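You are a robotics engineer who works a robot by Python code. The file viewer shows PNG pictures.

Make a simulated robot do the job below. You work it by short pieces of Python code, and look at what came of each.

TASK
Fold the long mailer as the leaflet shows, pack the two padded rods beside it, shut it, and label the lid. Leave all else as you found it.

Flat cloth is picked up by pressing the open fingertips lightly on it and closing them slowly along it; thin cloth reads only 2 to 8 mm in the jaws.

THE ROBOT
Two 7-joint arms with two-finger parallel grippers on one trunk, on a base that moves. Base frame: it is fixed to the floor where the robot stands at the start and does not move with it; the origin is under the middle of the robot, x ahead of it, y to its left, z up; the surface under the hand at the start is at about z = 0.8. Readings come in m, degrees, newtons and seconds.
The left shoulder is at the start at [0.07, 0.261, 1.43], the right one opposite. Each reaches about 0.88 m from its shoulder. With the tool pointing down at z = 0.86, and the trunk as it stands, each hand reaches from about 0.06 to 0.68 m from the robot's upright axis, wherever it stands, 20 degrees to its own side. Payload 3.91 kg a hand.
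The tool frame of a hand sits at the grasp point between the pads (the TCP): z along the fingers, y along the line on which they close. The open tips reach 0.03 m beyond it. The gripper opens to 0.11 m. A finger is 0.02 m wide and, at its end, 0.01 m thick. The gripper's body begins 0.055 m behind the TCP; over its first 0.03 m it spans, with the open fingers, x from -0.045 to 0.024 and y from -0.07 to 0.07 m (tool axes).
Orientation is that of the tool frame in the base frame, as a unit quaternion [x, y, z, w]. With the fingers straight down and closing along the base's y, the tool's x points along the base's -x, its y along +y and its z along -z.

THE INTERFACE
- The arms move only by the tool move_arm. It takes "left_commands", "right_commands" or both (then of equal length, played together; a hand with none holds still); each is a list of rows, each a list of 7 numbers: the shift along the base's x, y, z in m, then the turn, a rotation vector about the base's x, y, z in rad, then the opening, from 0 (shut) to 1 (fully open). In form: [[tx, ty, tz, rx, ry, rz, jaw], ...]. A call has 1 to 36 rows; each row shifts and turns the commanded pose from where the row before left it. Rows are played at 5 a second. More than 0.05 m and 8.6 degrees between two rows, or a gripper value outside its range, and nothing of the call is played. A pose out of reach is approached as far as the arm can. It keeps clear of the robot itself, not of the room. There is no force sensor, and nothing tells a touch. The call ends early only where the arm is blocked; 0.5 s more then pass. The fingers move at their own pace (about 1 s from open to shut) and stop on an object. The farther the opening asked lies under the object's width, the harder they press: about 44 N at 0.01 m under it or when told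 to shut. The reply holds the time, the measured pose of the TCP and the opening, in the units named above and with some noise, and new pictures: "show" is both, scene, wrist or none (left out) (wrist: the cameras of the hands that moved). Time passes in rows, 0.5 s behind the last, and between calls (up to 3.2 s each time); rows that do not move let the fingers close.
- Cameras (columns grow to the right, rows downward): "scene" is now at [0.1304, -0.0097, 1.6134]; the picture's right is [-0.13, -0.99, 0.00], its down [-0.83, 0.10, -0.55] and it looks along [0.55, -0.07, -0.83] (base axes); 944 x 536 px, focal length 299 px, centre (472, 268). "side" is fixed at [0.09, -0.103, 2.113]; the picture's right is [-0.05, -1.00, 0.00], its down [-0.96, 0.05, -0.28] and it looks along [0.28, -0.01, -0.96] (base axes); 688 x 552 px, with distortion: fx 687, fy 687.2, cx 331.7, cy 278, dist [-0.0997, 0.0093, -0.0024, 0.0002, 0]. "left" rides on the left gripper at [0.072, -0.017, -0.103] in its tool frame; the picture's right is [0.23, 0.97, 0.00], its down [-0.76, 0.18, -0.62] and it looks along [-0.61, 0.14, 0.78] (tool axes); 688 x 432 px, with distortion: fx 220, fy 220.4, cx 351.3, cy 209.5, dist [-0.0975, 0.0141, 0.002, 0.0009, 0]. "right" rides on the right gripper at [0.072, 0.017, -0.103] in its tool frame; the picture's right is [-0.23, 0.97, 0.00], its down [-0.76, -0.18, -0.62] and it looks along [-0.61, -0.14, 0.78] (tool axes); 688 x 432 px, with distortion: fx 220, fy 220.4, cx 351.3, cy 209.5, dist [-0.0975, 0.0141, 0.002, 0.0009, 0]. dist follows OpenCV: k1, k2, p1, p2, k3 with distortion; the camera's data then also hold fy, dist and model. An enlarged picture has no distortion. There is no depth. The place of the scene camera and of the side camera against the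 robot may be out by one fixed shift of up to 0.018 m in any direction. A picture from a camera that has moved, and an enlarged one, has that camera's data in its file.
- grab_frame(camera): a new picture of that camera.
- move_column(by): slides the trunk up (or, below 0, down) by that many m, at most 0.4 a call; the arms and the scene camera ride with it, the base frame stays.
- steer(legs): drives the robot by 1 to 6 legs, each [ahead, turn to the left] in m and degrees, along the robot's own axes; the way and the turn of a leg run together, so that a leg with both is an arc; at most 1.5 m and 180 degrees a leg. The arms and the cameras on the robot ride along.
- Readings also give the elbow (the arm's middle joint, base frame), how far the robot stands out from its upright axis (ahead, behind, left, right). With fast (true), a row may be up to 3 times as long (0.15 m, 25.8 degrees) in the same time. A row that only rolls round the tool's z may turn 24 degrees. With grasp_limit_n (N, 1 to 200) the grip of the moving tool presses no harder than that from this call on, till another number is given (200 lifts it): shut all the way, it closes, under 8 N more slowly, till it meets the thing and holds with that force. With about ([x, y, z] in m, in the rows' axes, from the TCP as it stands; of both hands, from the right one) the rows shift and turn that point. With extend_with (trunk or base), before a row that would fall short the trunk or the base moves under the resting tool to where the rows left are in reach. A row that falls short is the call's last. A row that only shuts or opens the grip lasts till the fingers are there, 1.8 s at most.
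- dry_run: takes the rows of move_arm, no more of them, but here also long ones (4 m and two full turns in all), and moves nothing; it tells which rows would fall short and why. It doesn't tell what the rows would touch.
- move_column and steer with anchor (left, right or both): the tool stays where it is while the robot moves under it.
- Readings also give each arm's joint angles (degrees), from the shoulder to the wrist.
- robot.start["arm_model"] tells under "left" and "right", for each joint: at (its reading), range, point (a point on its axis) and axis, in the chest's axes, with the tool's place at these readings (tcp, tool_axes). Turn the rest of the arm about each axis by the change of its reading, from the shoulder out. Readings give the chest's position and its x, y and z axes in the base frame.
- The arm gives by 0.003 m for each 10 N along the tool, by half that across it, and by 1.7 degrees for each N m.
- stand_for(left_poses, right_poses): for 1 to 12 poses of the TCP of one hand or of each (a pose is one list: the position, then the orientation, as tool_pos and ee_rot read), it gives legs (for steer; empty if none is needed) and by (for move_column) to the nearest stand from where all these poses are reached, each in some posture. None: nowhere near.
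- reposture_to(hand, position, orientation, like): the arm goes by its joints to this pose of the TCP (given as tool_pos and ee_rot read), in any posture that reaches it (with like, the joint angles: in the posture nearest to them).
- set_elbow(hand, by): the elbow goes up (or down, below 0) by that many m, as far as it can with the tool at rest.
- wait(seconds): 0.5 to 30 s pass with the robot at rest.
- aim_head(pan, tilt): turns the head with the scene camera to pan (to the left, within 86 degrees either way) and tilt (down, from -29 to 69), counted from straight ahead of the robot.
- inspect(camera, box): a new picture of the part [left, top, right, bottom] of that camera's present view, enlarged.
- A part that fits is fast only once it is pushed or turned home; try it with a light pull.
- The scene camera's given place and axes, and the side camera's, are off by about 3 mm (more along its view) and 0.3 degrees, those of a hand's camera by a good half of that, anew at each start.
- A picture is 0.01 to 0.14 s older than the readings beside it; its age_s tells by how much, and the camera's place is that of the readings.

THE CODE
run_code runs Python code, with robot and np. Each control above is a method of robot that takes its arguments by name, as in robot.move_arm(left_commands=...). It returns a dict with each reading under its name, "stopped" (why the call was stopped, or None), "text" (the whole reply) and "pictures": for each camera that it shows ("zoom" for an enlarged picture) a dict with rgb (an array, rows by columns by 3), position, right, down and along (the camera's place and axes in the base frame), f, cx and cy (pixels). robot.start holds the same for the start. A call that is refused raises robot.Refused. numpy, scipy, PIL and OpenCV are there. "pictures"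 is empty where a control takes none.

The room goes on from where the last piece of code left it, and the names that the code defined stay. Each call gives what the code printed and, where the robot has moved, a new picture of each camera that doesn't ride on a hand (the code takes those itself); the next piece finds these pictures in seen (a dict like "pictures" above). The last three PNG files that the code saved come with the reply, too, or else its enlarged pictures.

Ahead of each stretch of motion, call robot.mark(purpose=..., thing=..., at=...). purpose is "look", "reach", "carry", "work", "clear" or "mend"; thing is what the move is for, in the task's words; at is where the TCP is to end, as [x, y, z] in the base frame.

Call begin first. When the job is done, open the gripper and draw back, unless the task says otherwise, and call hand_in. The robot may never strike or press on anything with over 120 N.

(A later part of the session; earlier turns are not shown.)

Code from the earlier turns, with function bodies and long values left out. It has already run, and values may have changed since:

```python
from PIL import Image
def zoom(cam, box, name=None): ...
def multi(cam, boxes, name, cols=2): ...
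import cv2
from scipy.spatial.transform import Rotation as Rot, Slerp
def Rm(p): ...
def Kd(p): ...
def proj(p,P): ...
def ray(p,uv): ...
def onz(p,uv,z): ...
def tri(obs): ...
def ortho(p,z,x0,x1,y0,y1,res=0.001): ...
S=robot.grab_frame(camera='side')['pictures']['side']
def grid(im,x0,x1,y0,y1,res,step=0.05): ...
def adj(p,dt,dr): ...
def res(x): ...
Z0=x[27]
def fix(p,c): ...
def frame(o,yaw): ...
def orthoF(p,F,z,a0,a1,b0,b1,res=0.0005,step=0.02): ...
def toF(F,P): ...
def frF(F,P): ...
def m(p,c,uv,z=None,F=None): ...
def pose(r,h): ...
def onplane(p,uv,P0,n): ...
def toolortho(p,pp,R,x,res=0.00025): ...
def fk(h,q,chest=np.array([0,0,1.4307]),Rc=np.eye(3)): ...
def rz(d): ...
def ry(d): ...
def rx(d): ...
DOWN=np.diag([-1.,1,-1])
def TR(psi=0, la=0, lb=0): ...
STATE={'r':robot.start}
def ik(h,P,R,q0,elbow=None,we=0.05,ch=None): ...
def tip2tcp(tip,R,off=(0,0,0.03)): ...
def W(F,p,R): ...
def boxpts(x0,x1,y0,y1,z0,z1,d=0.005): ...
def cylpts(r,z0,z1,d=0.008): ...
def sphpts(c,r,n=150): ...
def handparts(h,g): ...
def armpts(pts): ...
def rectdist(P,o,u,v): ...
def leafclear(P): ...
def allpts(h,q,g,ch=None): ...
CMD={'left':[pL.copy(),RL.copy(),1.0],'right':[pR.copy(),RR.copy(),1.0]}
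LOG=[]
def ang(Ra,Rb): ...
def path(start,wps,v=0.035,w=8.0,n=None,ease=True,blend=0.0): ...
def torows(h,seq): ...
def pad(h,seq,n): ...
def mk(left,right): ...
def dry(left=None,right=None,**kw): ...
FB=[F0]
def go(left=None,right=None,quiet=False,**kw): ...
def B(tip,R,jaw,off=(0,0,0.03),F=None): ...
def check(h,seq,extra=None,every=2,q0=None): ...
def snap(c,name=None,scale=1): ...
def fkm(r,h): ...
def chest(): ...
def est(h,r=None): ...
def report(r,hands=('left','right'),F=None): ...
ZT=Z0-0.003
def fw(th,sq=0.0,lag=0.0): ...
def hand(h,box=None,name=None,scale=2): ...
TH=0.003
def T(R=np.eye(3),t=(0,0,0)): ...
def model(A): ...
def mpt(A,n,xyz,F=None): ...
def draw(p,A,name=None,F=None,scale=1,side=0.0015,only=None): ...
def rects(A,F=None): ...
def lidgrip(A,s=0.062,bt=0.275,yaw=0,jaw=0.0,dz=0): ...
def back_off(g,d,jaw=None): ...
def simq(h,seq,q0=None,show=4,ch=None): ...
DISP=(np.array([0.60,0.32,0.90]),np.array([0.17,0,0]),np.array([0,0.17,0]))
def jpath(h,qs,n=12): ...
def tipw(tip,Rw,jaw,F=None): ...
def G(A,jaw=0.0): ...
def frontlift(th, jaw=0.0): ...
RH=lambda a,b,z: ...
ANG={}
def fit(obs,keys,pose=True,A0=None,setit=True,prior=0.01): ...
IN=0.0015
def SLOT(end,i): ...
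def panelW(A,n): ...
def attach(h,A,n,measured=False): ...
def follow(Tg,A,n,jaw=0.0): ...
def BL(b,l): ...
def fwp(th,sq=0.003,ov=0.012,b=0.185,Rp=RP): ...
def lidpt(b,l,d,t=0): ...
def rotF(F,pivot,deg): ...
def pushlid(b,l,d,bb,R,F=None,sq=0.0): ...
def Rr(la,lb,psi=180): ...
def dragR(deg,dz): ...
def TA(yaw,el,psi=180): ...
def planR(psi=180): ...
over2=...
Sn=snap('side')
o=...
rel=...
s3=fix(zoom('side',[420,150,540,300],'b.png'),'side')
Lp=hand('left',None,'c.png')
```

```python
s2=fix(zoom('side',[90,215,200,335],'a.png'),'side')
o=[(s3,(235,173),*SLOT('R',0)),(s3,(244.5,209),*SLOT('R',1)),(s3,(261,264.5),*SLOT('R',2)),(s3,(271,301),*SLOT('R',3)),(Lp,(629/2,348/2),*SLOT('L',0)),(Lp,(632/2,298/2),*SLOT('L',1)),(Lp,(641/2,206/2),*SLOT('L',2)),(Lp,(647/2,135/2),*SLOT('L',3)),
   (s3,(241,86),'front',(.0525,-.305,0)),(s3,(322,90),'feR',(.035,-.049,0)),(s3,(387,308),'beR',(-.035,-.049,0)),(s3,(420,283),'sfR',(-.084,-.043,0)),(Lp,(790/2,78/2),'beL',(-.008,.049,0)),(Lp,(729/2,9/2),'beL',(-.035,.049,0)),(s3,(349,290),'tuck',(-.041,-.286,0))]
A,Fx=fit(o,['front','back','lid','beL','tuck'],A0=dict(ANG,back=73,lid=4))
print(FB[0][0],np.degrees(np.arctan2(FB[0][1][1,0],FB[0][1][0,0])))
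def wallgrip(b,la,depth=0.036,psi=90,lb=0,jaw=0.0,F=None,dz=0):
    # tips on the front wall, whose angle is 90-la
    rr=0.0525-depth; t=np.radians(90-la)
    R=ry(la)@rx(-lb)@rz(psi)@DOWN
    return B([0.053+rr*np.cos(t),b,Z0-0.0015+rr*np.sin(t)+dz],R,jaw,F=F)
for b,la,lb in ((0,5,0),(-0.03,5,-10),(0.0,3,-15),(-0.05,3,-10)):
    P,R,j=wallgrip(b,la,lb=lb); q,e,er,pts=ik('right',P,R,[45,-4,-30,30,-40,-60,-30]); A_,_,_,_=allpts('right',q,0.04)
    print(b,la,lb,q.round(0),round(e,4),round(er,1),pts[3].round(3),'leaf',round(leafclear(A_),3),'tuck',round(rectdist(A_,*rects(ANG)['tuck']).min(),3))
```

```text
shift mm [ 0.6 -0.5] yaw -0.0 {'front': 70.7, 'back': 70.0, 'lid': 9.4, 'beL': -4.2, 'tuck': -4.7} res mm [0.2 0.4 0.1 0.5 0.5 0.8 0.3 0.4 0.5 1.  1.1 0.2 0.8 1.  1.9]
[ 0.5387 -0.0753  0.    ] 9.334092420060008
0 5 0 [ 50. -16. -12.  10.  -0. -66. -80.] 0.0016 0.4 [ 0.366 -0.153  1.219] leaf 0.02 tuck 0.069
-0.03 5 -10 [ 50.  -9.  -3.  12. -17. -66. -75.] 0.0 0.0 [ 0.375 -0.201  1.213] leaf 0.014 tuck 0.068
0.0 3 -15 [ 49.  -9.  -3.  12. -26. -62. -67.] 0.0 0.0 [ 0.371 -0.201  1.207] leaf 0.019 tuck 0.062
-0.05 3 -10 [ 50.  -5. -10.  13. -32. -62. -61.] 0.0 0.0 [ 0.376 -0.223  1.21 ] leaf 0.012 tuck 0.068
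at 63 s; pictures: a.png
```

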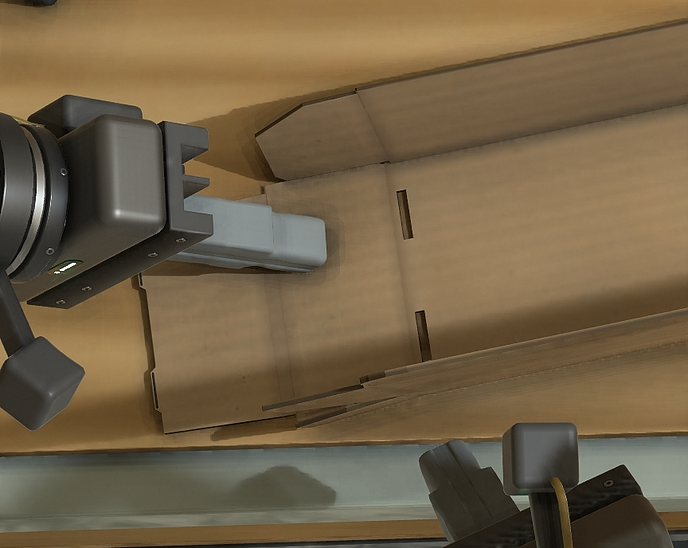

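```python
ANG.update(tuck=-2,beL=-3)
Fa=FB[0]; piv=[0.021,0.345,0]
def strad(la,jaw,F,z=0.018,af=0.077,b=0.0):
    R=TR(90,la,-5); g=jaw*0.11
    # far pad (toward +a) at a=af at wall-top height
    tip=np.array([af-g/2-(0.05-z)*np.tan(np.radians(la)),b,Z0+z])
    return B(tip,R,jaw,F=F)
wps=[B([-0.135,0.235,Z0+0.125],TA(24,44,160),0.1),B([-0.135,0.12,Z0+0.235],TA(18,55,140),0.4),B([-0.05,0.03,Z0+0.245],TR(108,-18,-8),0.7),B([0.025,0.0,Z0+0.16],TR(94,-8,-5),0.7),strad(-4,0.7,Fa,z=0.075,af=0.083),strad(-4,0.7,Fa,af=0.08)]
seq1=path(CMD['right'],wps,v=0.035,w=8.2,blend=0.8)
Fs=[rotF(Fa,piv,-d) for d in (0.5,2,4,6,7.7,8.8,9.3,9.3)]
seq2=[strad(la,j,F,af=af) for F,(la,j,af) in zip(Fs,[(-4,.68,.071),(-3,.6,.068),(-1,.5,.067),(1,.4,.066),(3,.3,.065),(4,.2,.064),(5,.1,.062),(5,.05,.060)])]
seq2.append(wallgrip(0,5,lb=-5,F=Fs[-1],depth=0.033))
ex={k:v for k,v in rects(ANG).items() if k in('lid','tuck','back','front')}
check('right',seq1,ex); print(len(seq1)); print(robot.dry_run(right_commands=torows('right',seq1+seq2))['text'])
print([toF(Fs[-1],x[0]+x[1]@[0,0,.03]).round(3) for x in seq2[-3:]])
```

```text
right end q [  32.  -18.   -4.   45.   29.  -72. -115.] elbow [ 0.286 -0.139  1.143]
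  f--front 0.010@22; f+-z 0.014@22; f--leaf 0.016@22; f--z 0.020@22
23
right hand would fall short: row 20, 21, 22, 23 (row 20: the arm would meet the robot's body; short by 0.035 m and 2.0 degrees; another posture of the arm reaches the last pose; with extend_with the robot looks for a place from which the rows are in reach)
[array([0.054, 0.   , 0.829]), array([0.054, 0.   , 0.829]), array([0.055, 0.   , 0.829])]
at 63 s; pictures: scene, side
```

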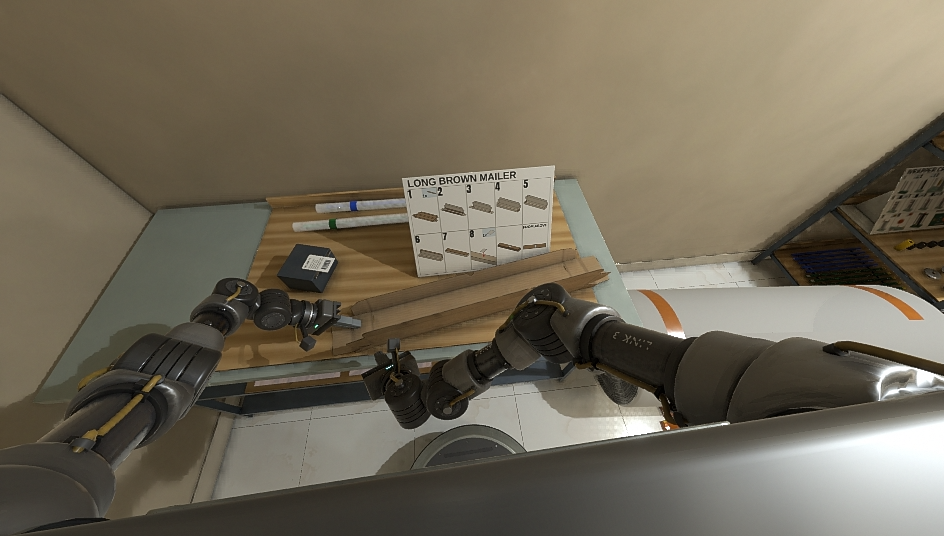

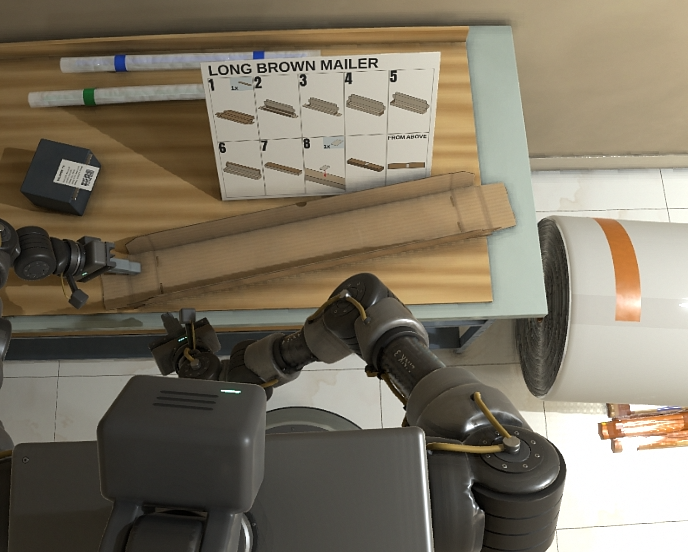

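```python
def mkR(bx,la0,lb,b=0.0,el=55,psi=90):
    def strad(la,jaw,F,z=0.018,af=0.077):
        R=TR(psi,la,lb); g=jaw*0.11
        return B(np.array([af-g/2-(0.05-z)*np.tan(np.radians(la)),b,Z0+z]),R,jaw,F=F)
    k=(psi-90)/180
    wps=[B([-0.135,0.235,Z0+0.125],TA(24,44,160+20*k),0.1),B([-0.135,0.06+bx*0.6,Z0+0.23],TA(18,el,135+70*k),0.4),B([-0.05,bx,Z0+0.24],TR(105+150*k,-18,lb),0.7),B([0.025,(bx+b)/2,Z0+0.15],TR(93+174*k,la0-4,lb),0.7),strad(la0,0.7,Fa,z=0.075,af=0.083),strad(la0,0.7,Fa,af=0.08)]
    s1=path(CMD['right'],wps,v=0.037,w=8.2,blend=0.8)
    s2_=[strad(la0+(5-la0)*u,j,F,af=af) for F,(u,j,af) in zip(Fs,[(0,.68,.071),(.15,.6,.068),(.35,.5,.067),(.55,.4,.066),(.75,.3,.065),(.9,.2,.064),(1,.1,.062),(1,.05,.060)])]
    return s1,s2_+[wallgrip(b,5,lb=lb,F=Fs[-1],depth=0.033,psi=psi)]
for args in ((-0.08,-4,-5),(-0.08,-8,-5),(0.03,-10,-5),(-0.05,-6,-12),(-0.1,-6,-5,-0.03),(-0.05,-6,5)):
    s1,s2_=mkR(*args); print(args,len(s1),robot.dry_run(right_commands=torows('right',(s1+s2_)[:36]))['text'][:200])
```

```text
(-0.08, -4, -5) 25 every row is in reach
(-0.08, -8, -5) 25 every row is in reach
(0.03, -10, -5) 23 right hand would fall short: row 19, 20, 21, 22, 23 (row 19: the arm would meet the robot's body; short by 0.012 m and 1.0 degrees; another posture of the arm reaches the last pose; with extend_with t
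(-0.05, -6, -12) 24 right hand would fall short: row 20, 21, 22, 23, 24 (row 20: the arm would meet the robot's body; short by 0.012 m and 1.0 degrees; another posture of the arm reaches the last pose; with extend_with t
(-0.1, -6, -5, -0.03) 25 every row is in reach
(-0.05, -6, 5) 24 every row is in reach
at 63 s; pictures: scene, side
```

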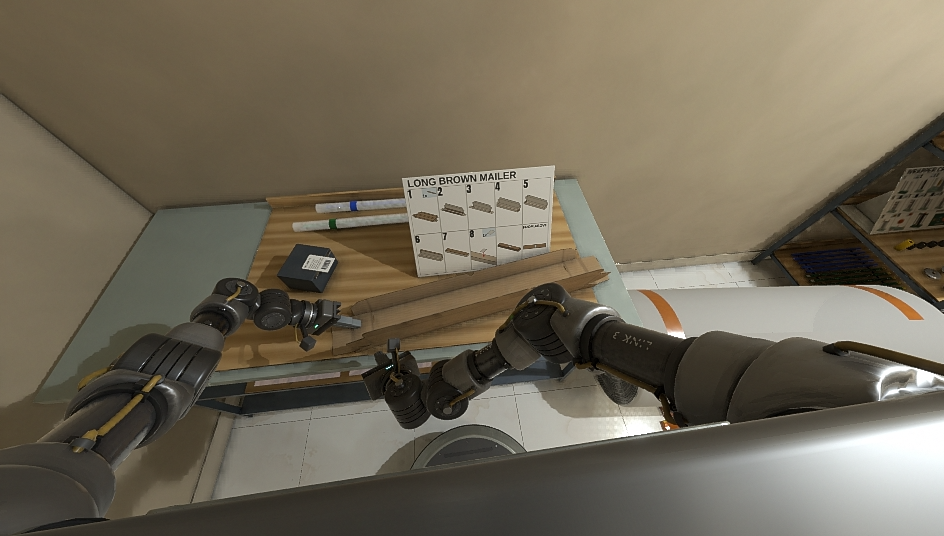

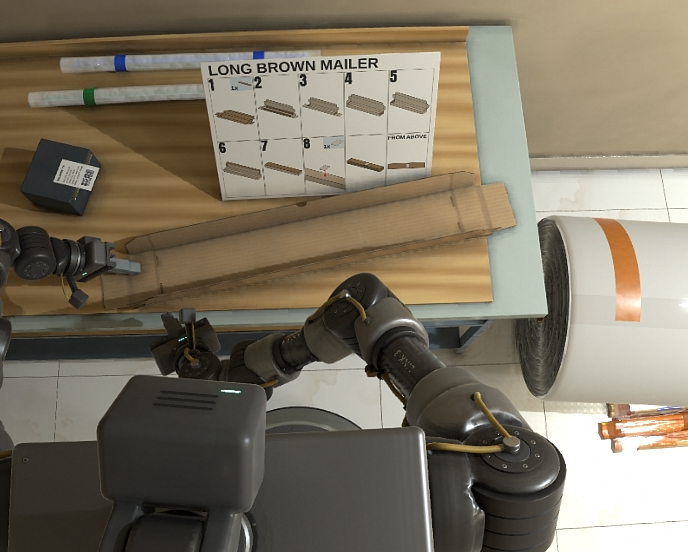

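```python
seq1,seq2=mkR(-0.08,-6,0)
check('right',seq1,ex); print(robot.dry_run(right_commands=torows('right',(seq1+seq2)[:36]))['text'])
PL,RLc,_=CMD['left']
seqL=[(PL+np.array([0.002,0.001,0.0068])*min(1,(i+1)/6),RLc,0) for i in range(6)]
robot.mark(purpose='reach',thing='front wall of the mailer',at=[float(x) for x in seq1[-1][0]])
r=go(seqL,seq1)
hand('right',None,'a.png');
```

```text
right end q [  30.  -15.  -14.   47.   24.  -73. -103.] elbow [ 0.277 -0.152  1.132]
  f--front 0.010@24; arm-tuck 0.012@24; f+-z 0.013@24; f--leaf 0.017@24
every row is in reach
left tip [0.0199 0.3419 0.8151] fk-cmd [2.9 1.7 2.8] read-cmd [2.2 0.3 4. ] rot [-0.5 -0.2 -0. ] w 0.0 q [35.4, 26.5, -32.5, 33.0, -71.2, -2.7, 69.1] elb [0.2915, 0.4135, 1.1645]
right tip [0.0486 0.0038 0.8258] fk-cmd [ 3.6  3.7 -2.9] read-cmd [ 0.9  3.9 -3.9] rot [ 0.1 -0.2  0.1] w 0.0773 q [31.1, -10.1, -20.2, 47.6, -3.2, -74.0, -73.8] elb [0.2837, -0.1838, 1.1309]
t 69.8 chest [-0.0012, -0.0002, 1.4301] stopped None
at 70 s; pictures: scene, side, a.png
```

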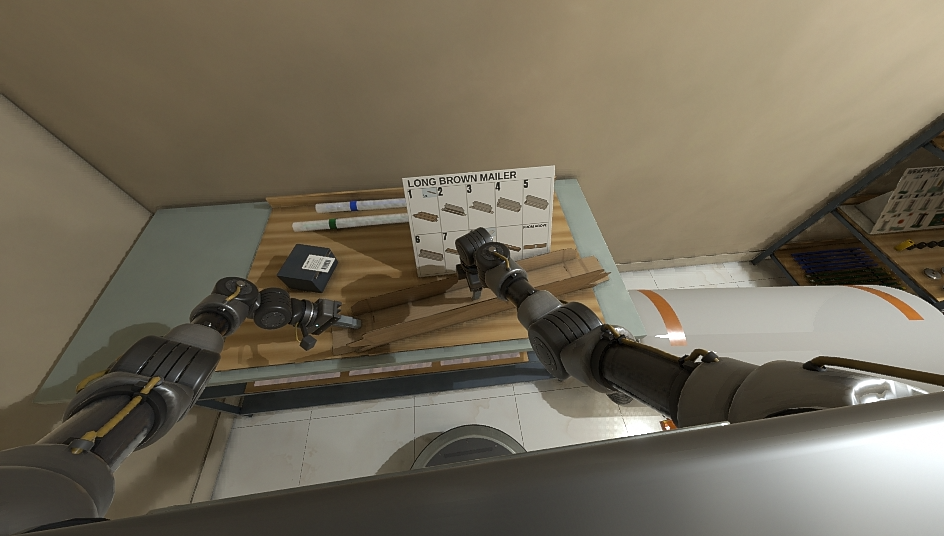

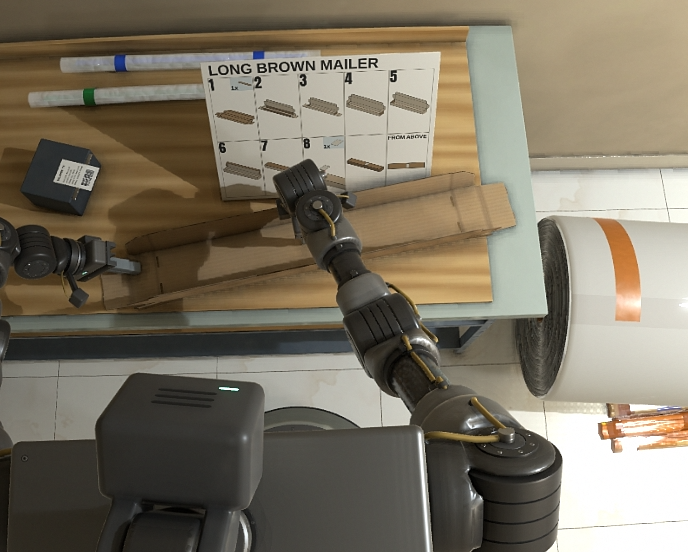

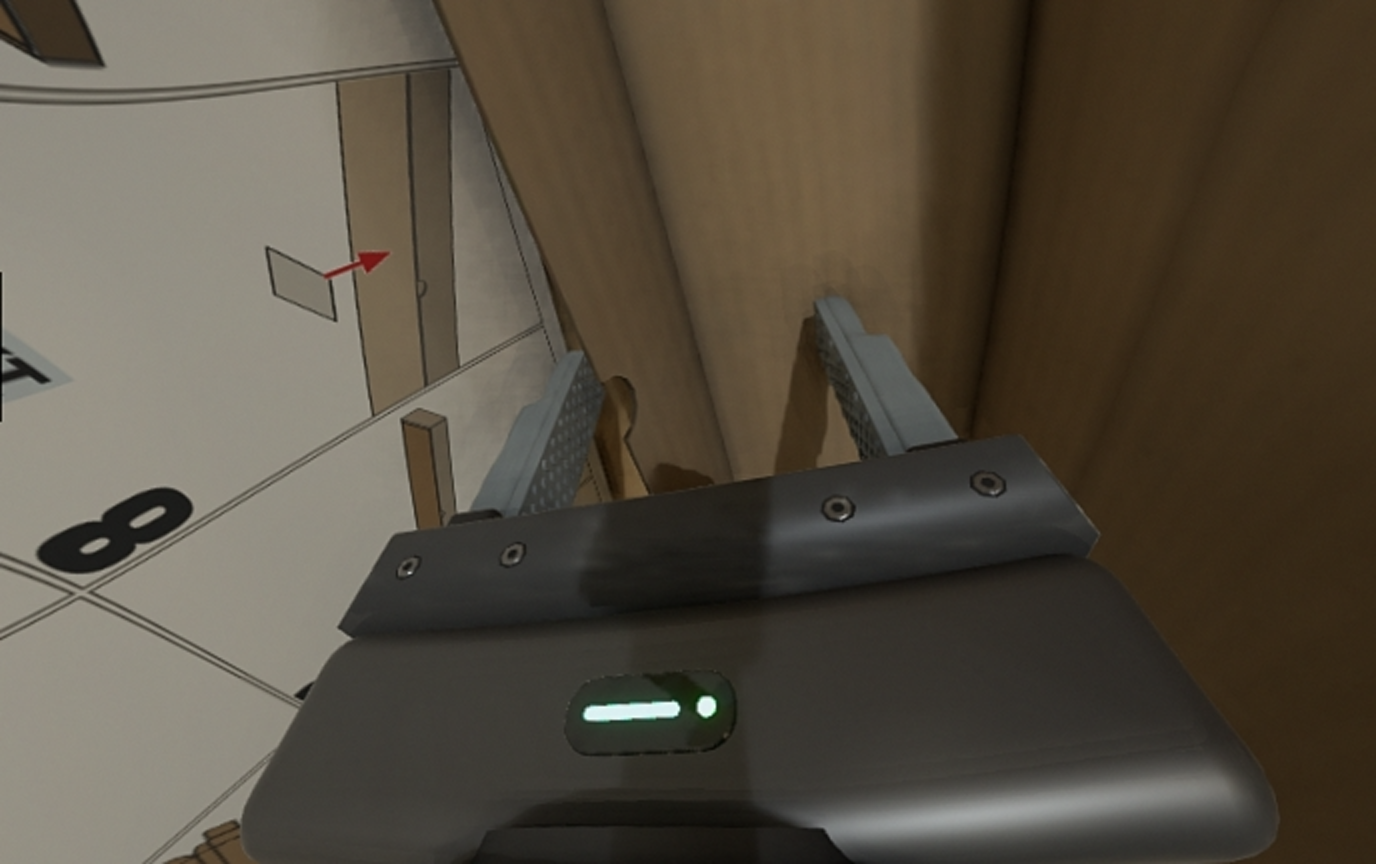

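```python
def chest():
    r=STATE['r']; return np.array(r['chest position']),np.array(r['chest axes']).T
def est(h,r=None):
    r=r or STATE['r']; p,R=fkm(r,h); pm,Rm_=pose(r,h)
    return 0.5*(p+pm),Slerp([0,1],Rot.from_matrix([R,Rm_]))(0.5).as_matrix()
def sync(*hs):
    for h in hs:
        d=est(h)[0]-CMD[h][0]; print('sync',h,(d*1000).round(1)); CMD[h][0]=CMD[h][0]+d
def report(r,hands=('left','right'),F=None):
    F=F or FB[0]
    for h in hands:
        pe,Re=est(h,r); c=CMD[h]
        print(h,'tip',toF(F,pe+Re@[0,0,0.03])-[0,0,Z0],'give mm',((pe-c[0])@F[1]*1000).round(1),'rot',(np.degrees(Rot.from_matrix(Re@c[1].T).as_rotvec())@F[1]).round(1),'w',r[h+'_gripper_width'],'q',np.round(r[h+'_joint angles']).astype(int).tolist(),'elb',np.round(r[h+'_elbow'],2))
    print('t',r['t'],'chest',r['chest position'],'stopped',r['stopped'])
def hand(h,box=None,name=None,scale=2):
    p=dict(robot.grab_frame(camera=h)['pictures'][h] if box is None else zoom(h,box))
    p=adj(p,est(h)[0]-pose(STATE['r'],h)[0],np.zeros(3))
    if name: Image.fromarray(cv2.resize(p['rgb'],None,fx=scale if box is None else 1,fy=scale if box is None else 1,interpolation=cv2.INTER_CUBIC)).save(name)
    return p
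for h in ('left','right'): print(h,((fkm(STATE['r'],h)[0]-pose(STATE['r'],h)[0])*1000).round(1))
print(np.mean([fkm(r_,'left')[0]-pose(r_,'left')[0] for r_ in LOG],0)*1000,np.mean([fkm(r_,'right')[0]-pose(r_,'right')[0] for r_ in LOG],0)*1000)
sync('right')
Fe=Fs[-1]; Pg=wallgrip(0.03,5,F=Fe,depth=0.035)
q0=STATE['r']['right_joint angles']
for el in (None,1.15,1.18,1.21):
    q,e,er,pts=ik('right',Pg[0],Pg[1],q0,el,0.5); A_,_,_,_=allpts('right',q,0.0)
    print(el,q.round(0),pts[3].round(3),round(rectdist(A_,*rects(ANG,Fe)['tuck']).min(),3))
```

```text
left [ 0.1  1.6 -1. ]
right [2.3 0.3 1.1]
[-0.1551 -0.2236  0.1647] [ 0.0186 -0.183   0.246 ]
sync right [ 1.4  4.1 -3.3]
None [ 31. -14. -18.  47.   1. -85. -69.] [ 0.28  -0.162  1.131] 0.038
1.15 [ 37. -10. -21.  39. -37. -79. -32.] [ 0.313 -0.187  1.149] 0.059
1.18 [ 44.  -8. -31.  29. -52. -67. -14.] [ 0.345 -0.19   1.179] 0.091
1.21 [ 50.  -9. -45.  19. -58. -53.  -3.] [ 0.366 -0.178  1.209] 0.096
at 70 s; pictures: none, as the robot has not moved
```

```python
def strad(la,jaw,F,z=0.016,af=0.077,b=0.0):
    R=TR(90,la,0); g=jaw*0.11
    return B(np.array([af-g/2-(0.05-z)*np.tan(np.radians(la)),b,Z0+z]),R,jaw,F=F)
Fs=[rotF(Fa,piv,-d) for d in (0,1.3,3.3,5.5,7.3,8.6,9.3,9.3)]
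seq2=[strad(la,j,F,af=af,b=b) for F,(la,j,af,b) in zip(Fs,[(-5,.68,.076,.016),(-3,.6,.069,.028),(-1,.5,.067,.03),(1,.4,.066,.03),(3,.3,.065,.03),(4,.2,.064,.03),(5,.12,.063,.03),(5,.08,.062,.03)])]
Pg=wallgrip(0.03,5,F=Fs[-1],depth=0.035); seq2+=[Pg,Pg]
dry(None,seq2)
robot.mark(purpose='carry',thing='long mailer',at=[float(x) for x in Pg[0]])
r=go(None,seq2)
FB[0]=Fs[-1]
s2=fix(zoom('side',[90,215,200,335],'a.png'),'side'); s3=fix(zoom('side',[440,200,550,340],'b.png'),'side'); Lp=hand('left',None,'c.png')
```

```text
right n 10 max step 0.0154 3.0
every row is in reach
left tip [0.0198 0.3415 0.0054] give mm [2.8 1.3 3.8] rot [-0.6 -0.3 -0.2] w 0.0 q [36, 26, -32, 33, -71, -3, 69] elb [0.29 0.41 1.16]
right tip [0.0025 0.0262 0.0198] give mm [-0.5 -2.3  3.9] rot [-0.4  0.4  0. ] w 0.0019 q [32, -12, -18, 47, -16, -85, -53] elb [ 0.29 -0.17  1.13]
t 73.3 chest [-0.0009, 0.0002, 1.4301] stopped None
at 73 s; pictures: scene, side, a.png, b.png, c.png
```

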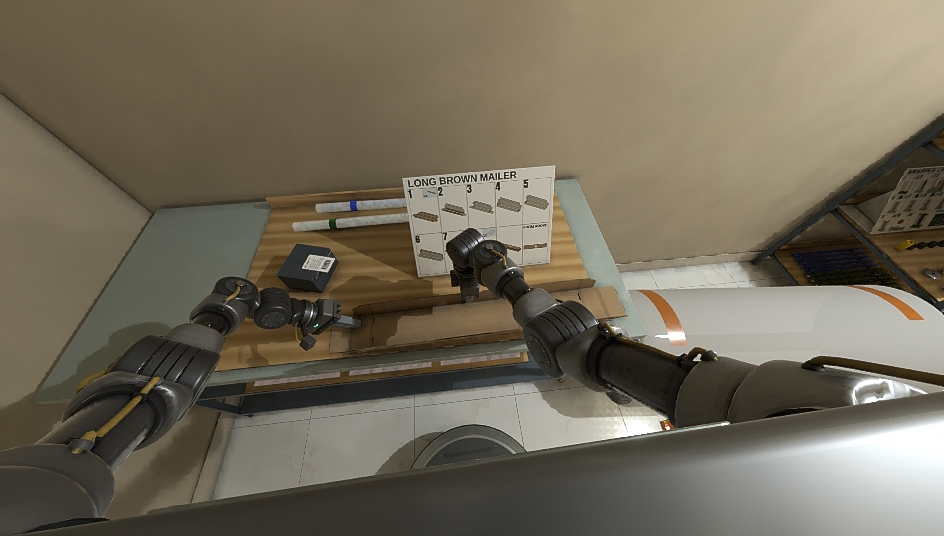

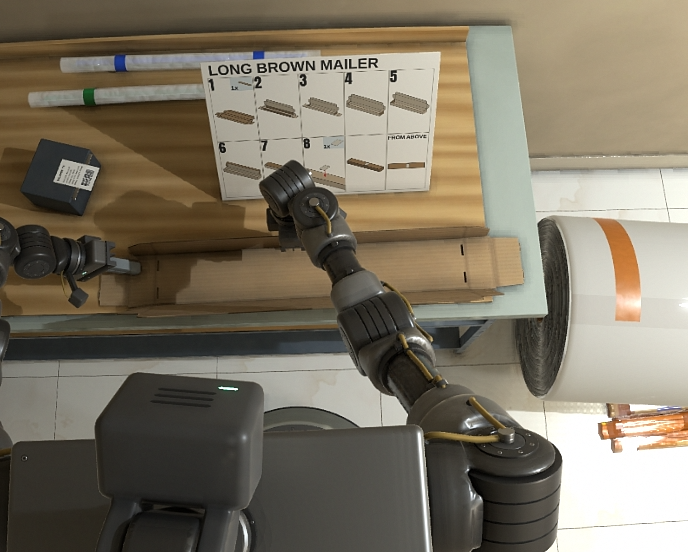

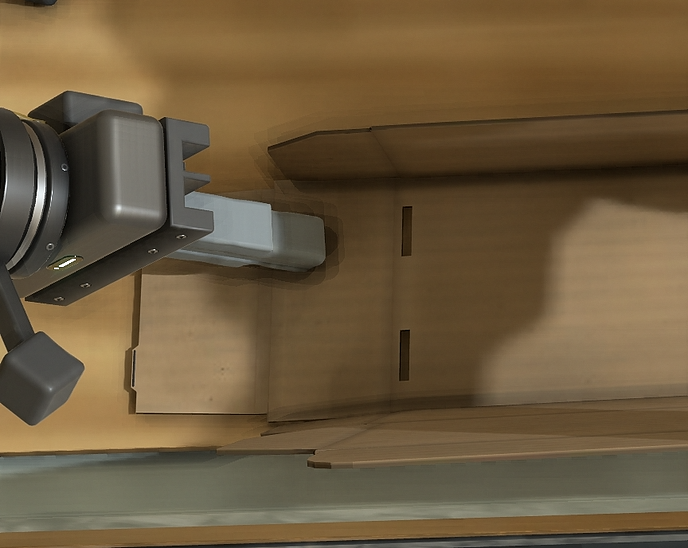

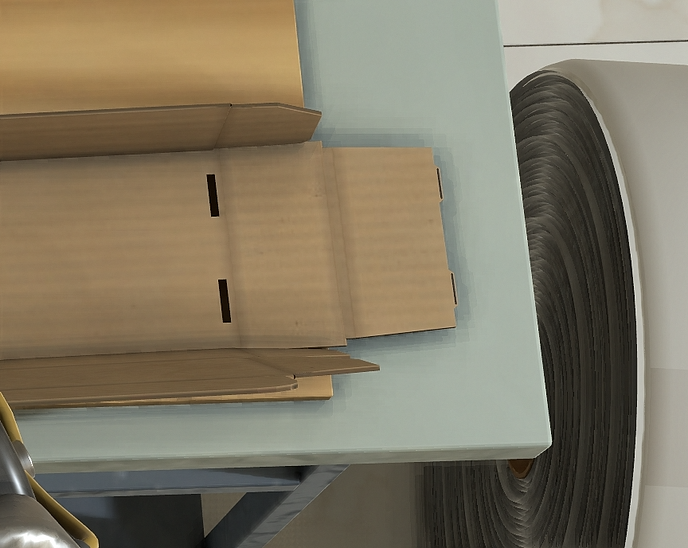

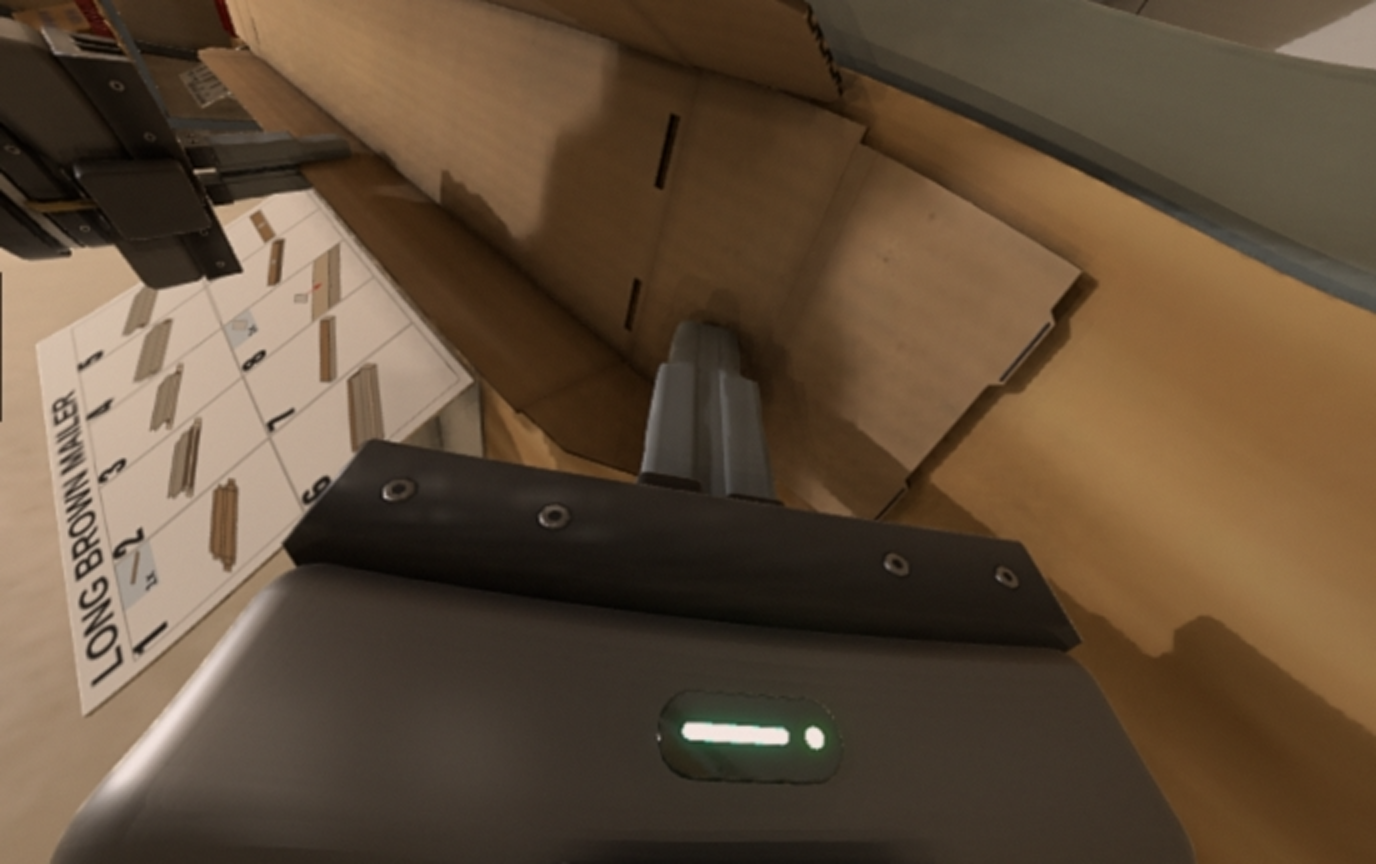

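```python
CMD['right'][0]=CMD['right'][0]-np.array([1.4,4.1,-3.3])/1000
_model0=model
def model(A):
    out=_model0(A)
    if any(A.get(k,0) for k in('dz','roll','pitch')):
        # roll: far side up about the back crease; pitch: left end up; dz in mm
        c=np.array([-0.053,0,Z0-TH]); Q=rx(A.get('pitch',0))@ry(-A.get('roll',0)); M=T(Q,c-Q@c+[0,0,A.get('dz',0)/1000])
        out={k:(M@v[0],v[1]) for k,v in out.items()}
    return out
c3=fix(zoom('scene',[560,270,630,335],'a.png'),'scene')
o=[(s2,(407,206.5),*SLOT('L',0)),(s2,(406,256),*SLOT('L',1)),(s2,(404.5,330),*SLOT('L',2)),(s2,(403.5,380),*SLOT('L',3)),
   (s3,(211,174.5),*SLOT('R',0)),(s3,(215,216),*SLOT('R',1)),(s3,(222.5,280),*SLOT('R',2)),(s3,(227,322.5),*SLOT('R',3)),
   (Lp,(629/2,329/2),*SLOT('L',0)),(Lp,(637/2,279/2),*SLOT('L',1)),(Lp,(660/2,188/2),*SLOT('L',2)),(Lp,(674/2,115/2),*SLOT('L',3)),
   (s3,(231,105),'front',(.0525,-.305,0)),(s2,(371,128),'front',(.0525,.305,0)),(Lp,(517/2,412/2),'front',(.0525,.305,0)),(s3,(379,368),'sfR',(-.084,-.043,0)),(s2,(218,452),'sfL',(-.084,.043,0)),(s3,(347,354),'beR',(-.035,-.049,0)),(s2,(261,435),'beL',(-.035,.049,0))]
A,Fx=fit(o,['front','back','lid','dz','roll','pitch'],A0=dict(ANG,front=85),prior=0.1)
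print(FB[0][0],np.degrees(np.arctan2(FB[0][1][1,0],FB[0][1][0,0]))); report(STATE['r'])
```

```text
shift mm [-0.6  0.6] yaw 0.13 {'front': 83.8, 'back': 68.2, 'lid': 4.4, 'dz': 0.3, 'roll': 0.5, 'pitch': -0.2} res mm [0.2 0.4 0.3 0.3 0.5 0.4 0.4 0.4 0.9 0.4 0.5 0.6 0.1 0.3 0.4 0.3 0.3 1.4 0.6]
[ 0.482  -0.0758  0.    ] 0.16824959003244375
left tip [0.0219 0.3407 0.0054] give mm [2.5 1.7 3.8] rot [-0.5 -0.4 -0.2] w 0.0 q [36, 26, -32, 33, -71, -3, 69] elb [0.29 0.41 1.16]
right tip [0.055  0.0267 0.0198] give mm [1.3 1.8 0.6] rot [-0.5  0.3  0. ] w 0.0019 q [32, -12, -18, 47, -16, -85, -53] elb [ 0.29 -0.17  1.13]
t 73.3 chest [-0.0009, 0.0002, 1.4301] stopped None
at 73 s; pictures: a.png
```

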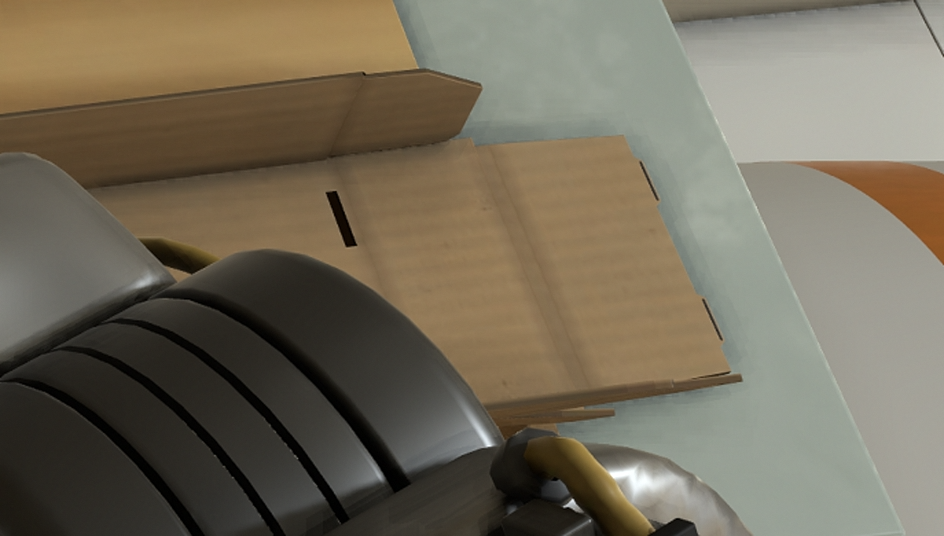

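```python
ANG.update(dz=0,roll=0,pitch=0,tuck=0,beL=0,back=69,lid=5)
from matplotlib.path import Path as MPath
```

```text
Traceback (most recent call last):
  File "code68", line 3, in <module>
    from matplotlib.path import Path as MPath
ModuleNotFoundError: No module named 'matplotlib'
at 73 s; pictures: none, as the robot has not moved
```

```python
def inpoly(P2,poly):
    x,y=P2[:,0],P2[:,1]; ins=np.zeros(len(P2),bool); n=len(poly)
    for i in range(n):
        x1,y1=poly[i][:2]; x2,y2=poly[(i+1)%n][:2]
        if y1!=y2: ins^=((y1>y)!=(y2>y))&(x<(x2-x1)*(y-y1)/(y2-y1)+x1)
    return ins
def polydist(P,A,n,F=None):
    M,poly=model(A)[n]; F=F or FB[0]; Mw=T(F[1],F[0])@M; Q=(P-Mw[:3,3])@Mw[:3,:3]
    d2=np.full(len(Q),9.)
    for i in range(len(poly)):
        p,q=poly[i][:2],poly[(i+1)%len(poly)][:2]; e=q-p; t=np.clip((Q[:,:2]-p)@e/(e@e),0,1); d2=np.minimum(d2,np.linalg.norm(Q[:,:2]-p-t[:,None]*e,axis=1))
    d2[inpoly(Q,poly)]=0; return np.hypot(d2,Q[:,2])-0.0015
_ff=np.vstack([boxpts(-.01,.01,0,.01,0,.027,0.002),boxpts(-.009,.009,0,.0075,.027,.03,0.002),boxpts(-.01,.01,0,.015,-.055,0,0.0025)])
def fingers(g,which='both'):
    a=_ff+[0,g/2,0]; b=_ff*[1,-1,1]-[0,g/2,0]
    return {'both':np.vstack([a,b]),'+':a,'-':b}[which]
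def touch(A,n,xy,R,jaw=0,which='both',side=-1,sq=0.0,off=(0,0,0.03),F=None):
    """tool with point off over panel point xy, slid along the panel's normal until it touches; side -1: outer face"""
    M,poly=model(A)[n]; nrm=M[:3,2]*side; c=M[:3,:3]@np.array([xy[0],xy[1],0])+M[:3,3]
    pts=(fingers(jaw*0.11,which)-off)@R.T+c; Q=(pts-M[:3,3])@M[:3,:3]; ins=inpoly(Q,poly)
    need=(0.0015-Q[ins,2]*side).max()
    return B(c+nrm*(need-sq),R,jaw,off,F)
def clear(h,g,A,skip=(),names=None,F=None):
    P,R,j=g; parts={k:v@R.T+P for k,v in handparts(h,j*0.11).items()}; out=[]
    for k,v in parts.items():
        for n in (names or model(A)):
            if (n in skip and k[0]=='f'): continue
            out.append((float(polydist(v,A,n,F).min()),k,n))
        out.append((float(v[:,2].min()-ZT),k,'table')); out.append((float(leafclear(v)),k,'leaf')); out.append((float(rectdist(v,*DISP).min()),k,'disp'))
    out.sort(); return ' '.join('%s/%s %.0f'%(k,n,d*1000) for d,k,n in out[:4])
def tipof(g): return (toF(FB[0],g[0]+g[1]@[0,0,0.03])-[0,0,Z0]).round(3)
fe=[(0,40,0),(20,40,0),(42,39,0),(64,37,0),(86,34,0),(108,31,0),(128,28,0),(144,26,0),(154,25,0)]
for e,lb,la in fe:
    A=dict(ANG,feL=e); g=touch(A,'feL',(0.018,0.03),TR(0,la,lb)); print('fe',e,tipof(g),clear('left',g,A,skip=('feL',)))
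be=[(0,48,0),(20,48,0),(42,47,2),(64,45,5),(86,42,9),(108,38,13),(128,35,16),(144,32,18),(154,31,19)]
for e,lb,la in be:
    A=dict(ANG,feL=80,beL=e); g=touch(A,'beL',(-0.018,0.03),TR(0,la,lb)); print('be',e,tipof(g),clear('left',g,A,skip=('beL',)))
```

```text
fe 0 [0.069 0.335 0.015] body/disp 5 f+/owL 9 f+/table 11 f-/owL 16
fe 20 [0.058 0.338 0.016] f+/owL 10 f+/table 13 f-/owL 16 body/disp 17
fe 42 [0.045 0.336 0.017] f+/owL 11 f+/table 14 f-/owL 17 f+/stL 20
fe 64 [0.033 0.329 0.019] f+/owL 13 f+/table 16 f-/front 19 f-/owL 19
fe 86 [0.026 0.316 0.02 ] f+/owL 14 f+/table 17 f-/front 19 f-/owL 20
fe 108 [0.023 0.306 0.02 ] f+/owL 15 f+/base 16 f+/table 18 f-/base 20
fe 128 [0.023 0.297 0.02 ] f+/base 15 f+/owL 15 f+/table 18 f+/front 20
fe 144 [0.027 0.289 0.019] f+/base 15 f+/front 17 f-/front 17 f+/owL 18
fe 154 [0.03  0.284 0.019] f+/front 13 f-/front 14 f+/base 15 f+/table 18
be 0 [-0.078  0.335  0.008] f+/table 4 f-/table 11 f+/owL 12 f-/owL 15
be 20 [-0.063  0.338  0.014] f+/owL 7 f+/table 10 f-/owL 14 f+/stL 15
be 42 [-0.051  0.337  0.019] f+/owL 11 f+/table 14 f-/owL 18 f+/stL 20
be 64 [-0.039  0.329  0.023] f+/owL 15 f+/table 18 f-/back 22 f-/owL 22
be 86 [-0.032  0.316  0.026] f+/owL 18 f+/table 21 f-/back 22 f+/back 22
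be 108 [-0.031  0.303  0.026] f+/owL 18 f+/base 19 f+/back 20 f-/back 21
be 128 [-0.032  0.293  0.026] f+/back 17 f+/base 18 f+/owL 19 f-/back 19
be 144 [-0.036  0.286  0.024] f+/back 14 f-/back 15 f+/base 16 f+/table 19
be 154 [-0.04   0.282  0.023] f+/back 10 f-/back 12 f+/base 15 f+/table 18
at 73 s; pictures: none, as the robot has not moved
```

```python
ANG.update(dz=0,roll=0,pitch=0,tuck=0,beL=0,back=69,lid=5)
def FE(e,lb,la,sq=0): return touch(dict(ANG,feL=e),'feL',(0.018,0.03),TR(0,la,lb),sq=sq)
fe=[(0,40,0),(20,40,0),(42,39,0),(64,37,0),(86,34,0),(108,31,0),(128,28,0),(144,26,0),(156,25,0),(160,25,0)]
app=path(CMD['left'],[B([0.023,0.352,Z0+0.017],TR(0,0,40),0),B([0.04,0.374,Z0+0.02],TR(0,0,40),0),B([0.07,0.37,Z0+0.018],TR(0,0,40),0),B([0.074,0.342,Z0+0.016],TR(0,0,40),0)],v=0.022,blend=0.4)
sweep=[FE(*x) for x in fe[1:]]; relz=[FE(*x) for x in [(146,26,0),(126,28,0),(104,31,0),(84,34,0),(66,37,0)]]
seqR=[(CMD['right'][0]+[0,0,-0.002],CMD['right'][1],0),(CMD['right'][0]+[0,0,-0.004],CMD['right'][1],0)]
dry(app+sweep+relz,seqR)
robot.mark(purpose='work',thing='front left ear of the mailer',at=[float(x) for x in sweep[-1][0]])
r=go(app+sweep+relz,seqR)
s2=fix(zoom('side',[90,215,200,335],'a.png'),'side'); Lp=hand('left',None,'c.png')
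```

```text
left n 21 max step 0.0188 3.0
right n 21 max step 0.002 0.0
every row is in reach
left tip [0.0316 0.3302 0.0178] give mm [-0.8  2.4 -1. ] rot [0.2 0.1 0.1] w 0.0 q [45, 32, -70, 48, -57, 15, 92] elb [0.31 0.44 1.2 ]
right tip [0.0544 0.027  0.0179] give mm [0.8 1.8 2.7] rot [-0.   0.4  0.2] w 0.0019 q [32, -12, -17, 46, -16, -85, -54] elb [ 0.29 -0.17  1.13]
t 78.7 chest [-0.0008, 0.0013, 1.4303] stopped None
at 79 s; pictures: scene, side, a.png, c.png
```

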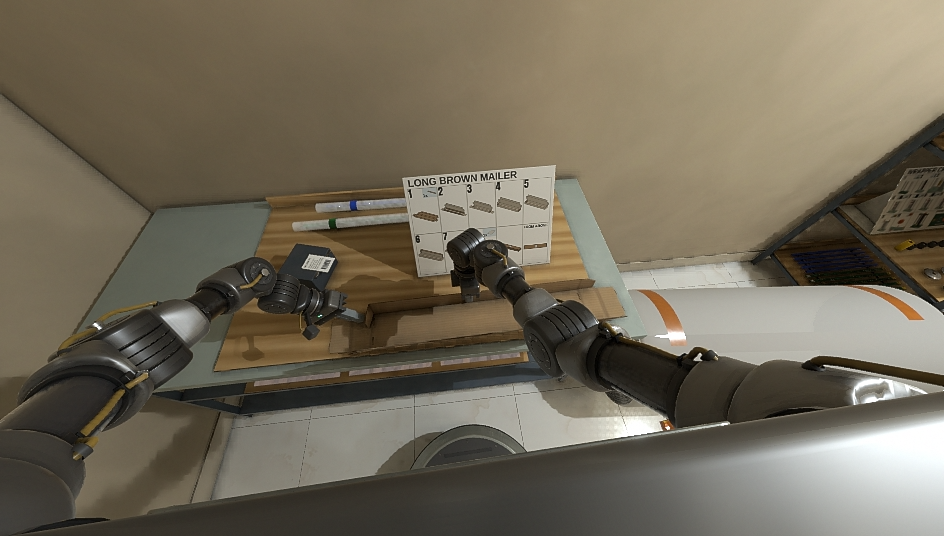

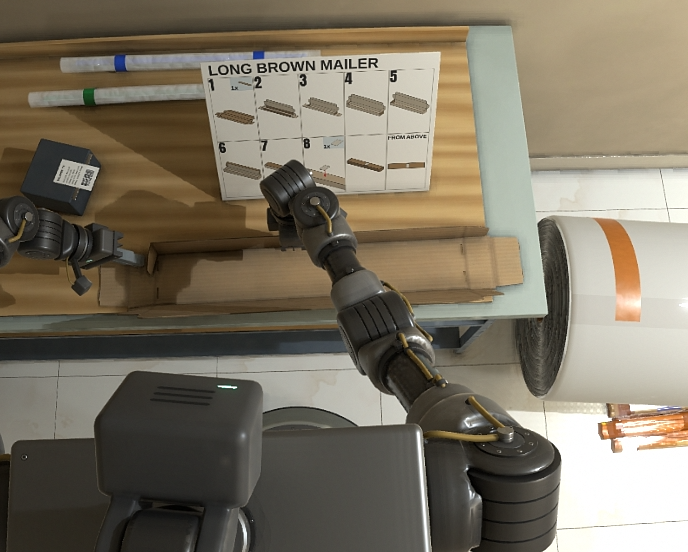

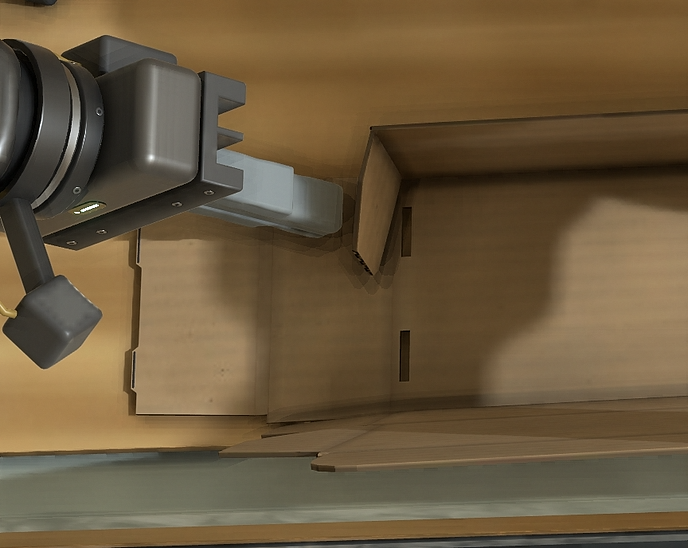

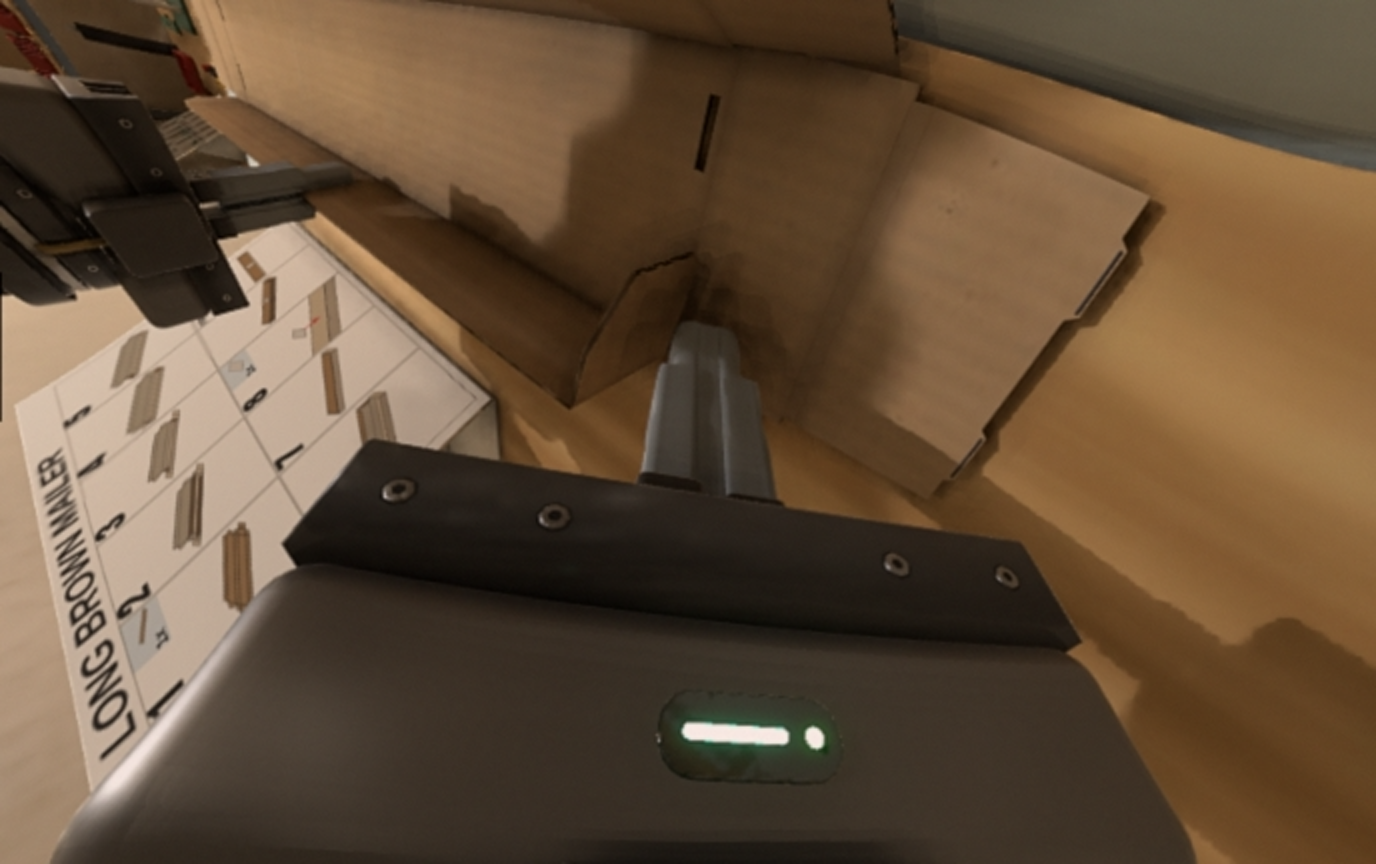

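```python
ANG['feL']=80
def BE(e,lb,la,sq=0): return touch(dict(ANG,beL=e),'beL',(-0.021,0.03),TR(0,la,lb),sq=sq)
be=[(20,47,0),(42,46,2),(64,44,5),(86,41,9),(108,38,13),(128,35,16),(144,32,18),(156,31,19),(161,31,19)]
app=path(CMD['left'],[B([0.0,0.352,Z0+0.02],TR(0,0,41),0),B([-0.045,0.376,Z0+0.018],TR(0,0,45),0),B([-0.082,0.37,Z0+0.013],TR(0,0,48),0),B([-0.085,0.342,Z0+0.011],TR(0,0,48),0)],v=0.026,blend=0.4)
sweep=[BE(*x) for x in be]; relz=[BE(*x) for x in [(146,32,18),(126,35,15),(104,38,11),(84,41,7),(66,43,4)]]
for g in app: print(tipof(g),clear('left',g,ANG))
dry(app+sweep+relz,None)
robot.mark(purpose='work',thing='back left ear of the mailer',at=[float(x) for x in sweep[-1][0]])
r=go(app+sweep+relz)
s2=fix(zoom('side',[90,215,200,335],'a.png'),'side'); Lp=hand('left',None,'c.png')
```

```text
[0.025 0.334 0.019] f-/feL 12 f+/owL 13 f+/table 16 f-/owL 19
[0.008 0.346 0.02 ] f+/owL 13 f+/stL 15 f+/table 16 f+/iwL 19
[-0.012  0.358  0.019] f+/stL 13 f+/iwL 13 f+/owL 14 f+/table 16
[-0.033  0.37   0.019] f+/iwL 12 f+/table 15 f+/stL 15 f-/iwL 19
[-0.055  0.374  0.017] f+/iwL 9 f-/beL 12 f+/table 12 f+/stL 16
[-0.078  0.369  0.014] f-/beL 8 f+/table 9 f+/beL 16 f-/table 17
[-0.084  0.352  0.012] f+/table 7 f-/beL 7 f+/beL 12 f-/table 15
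[-0.085  0.342  0.011] f+/table 7 f-/beL 7 f+/beL 10 f-/table 14
left n 22 max step 0.0243 5.0
every row is in reach
left tip [-0.038   0.3317  0.0245] give mm [ 1.4  3.6 -1.7] rot [0.1 0.1 0. ] w 0.0 q [37, 39, -63, 60, -60, 16, 92] elb [0.27 0.48 1.19]
right tip [0.0564 0.0271 0.0178] give mm [2.6 2.  2.5] rot [-0.   0.1 -0.2] w 0.0019 q [32, -12, -18, 47, -16, -84, -53] elb [ 0.29 -0.18  1.13]
t 83.7 chest [-0.0005, 0.001, 1.4304] stopped None
at 84 s; pictures: scene, side, a.png, c.png
```

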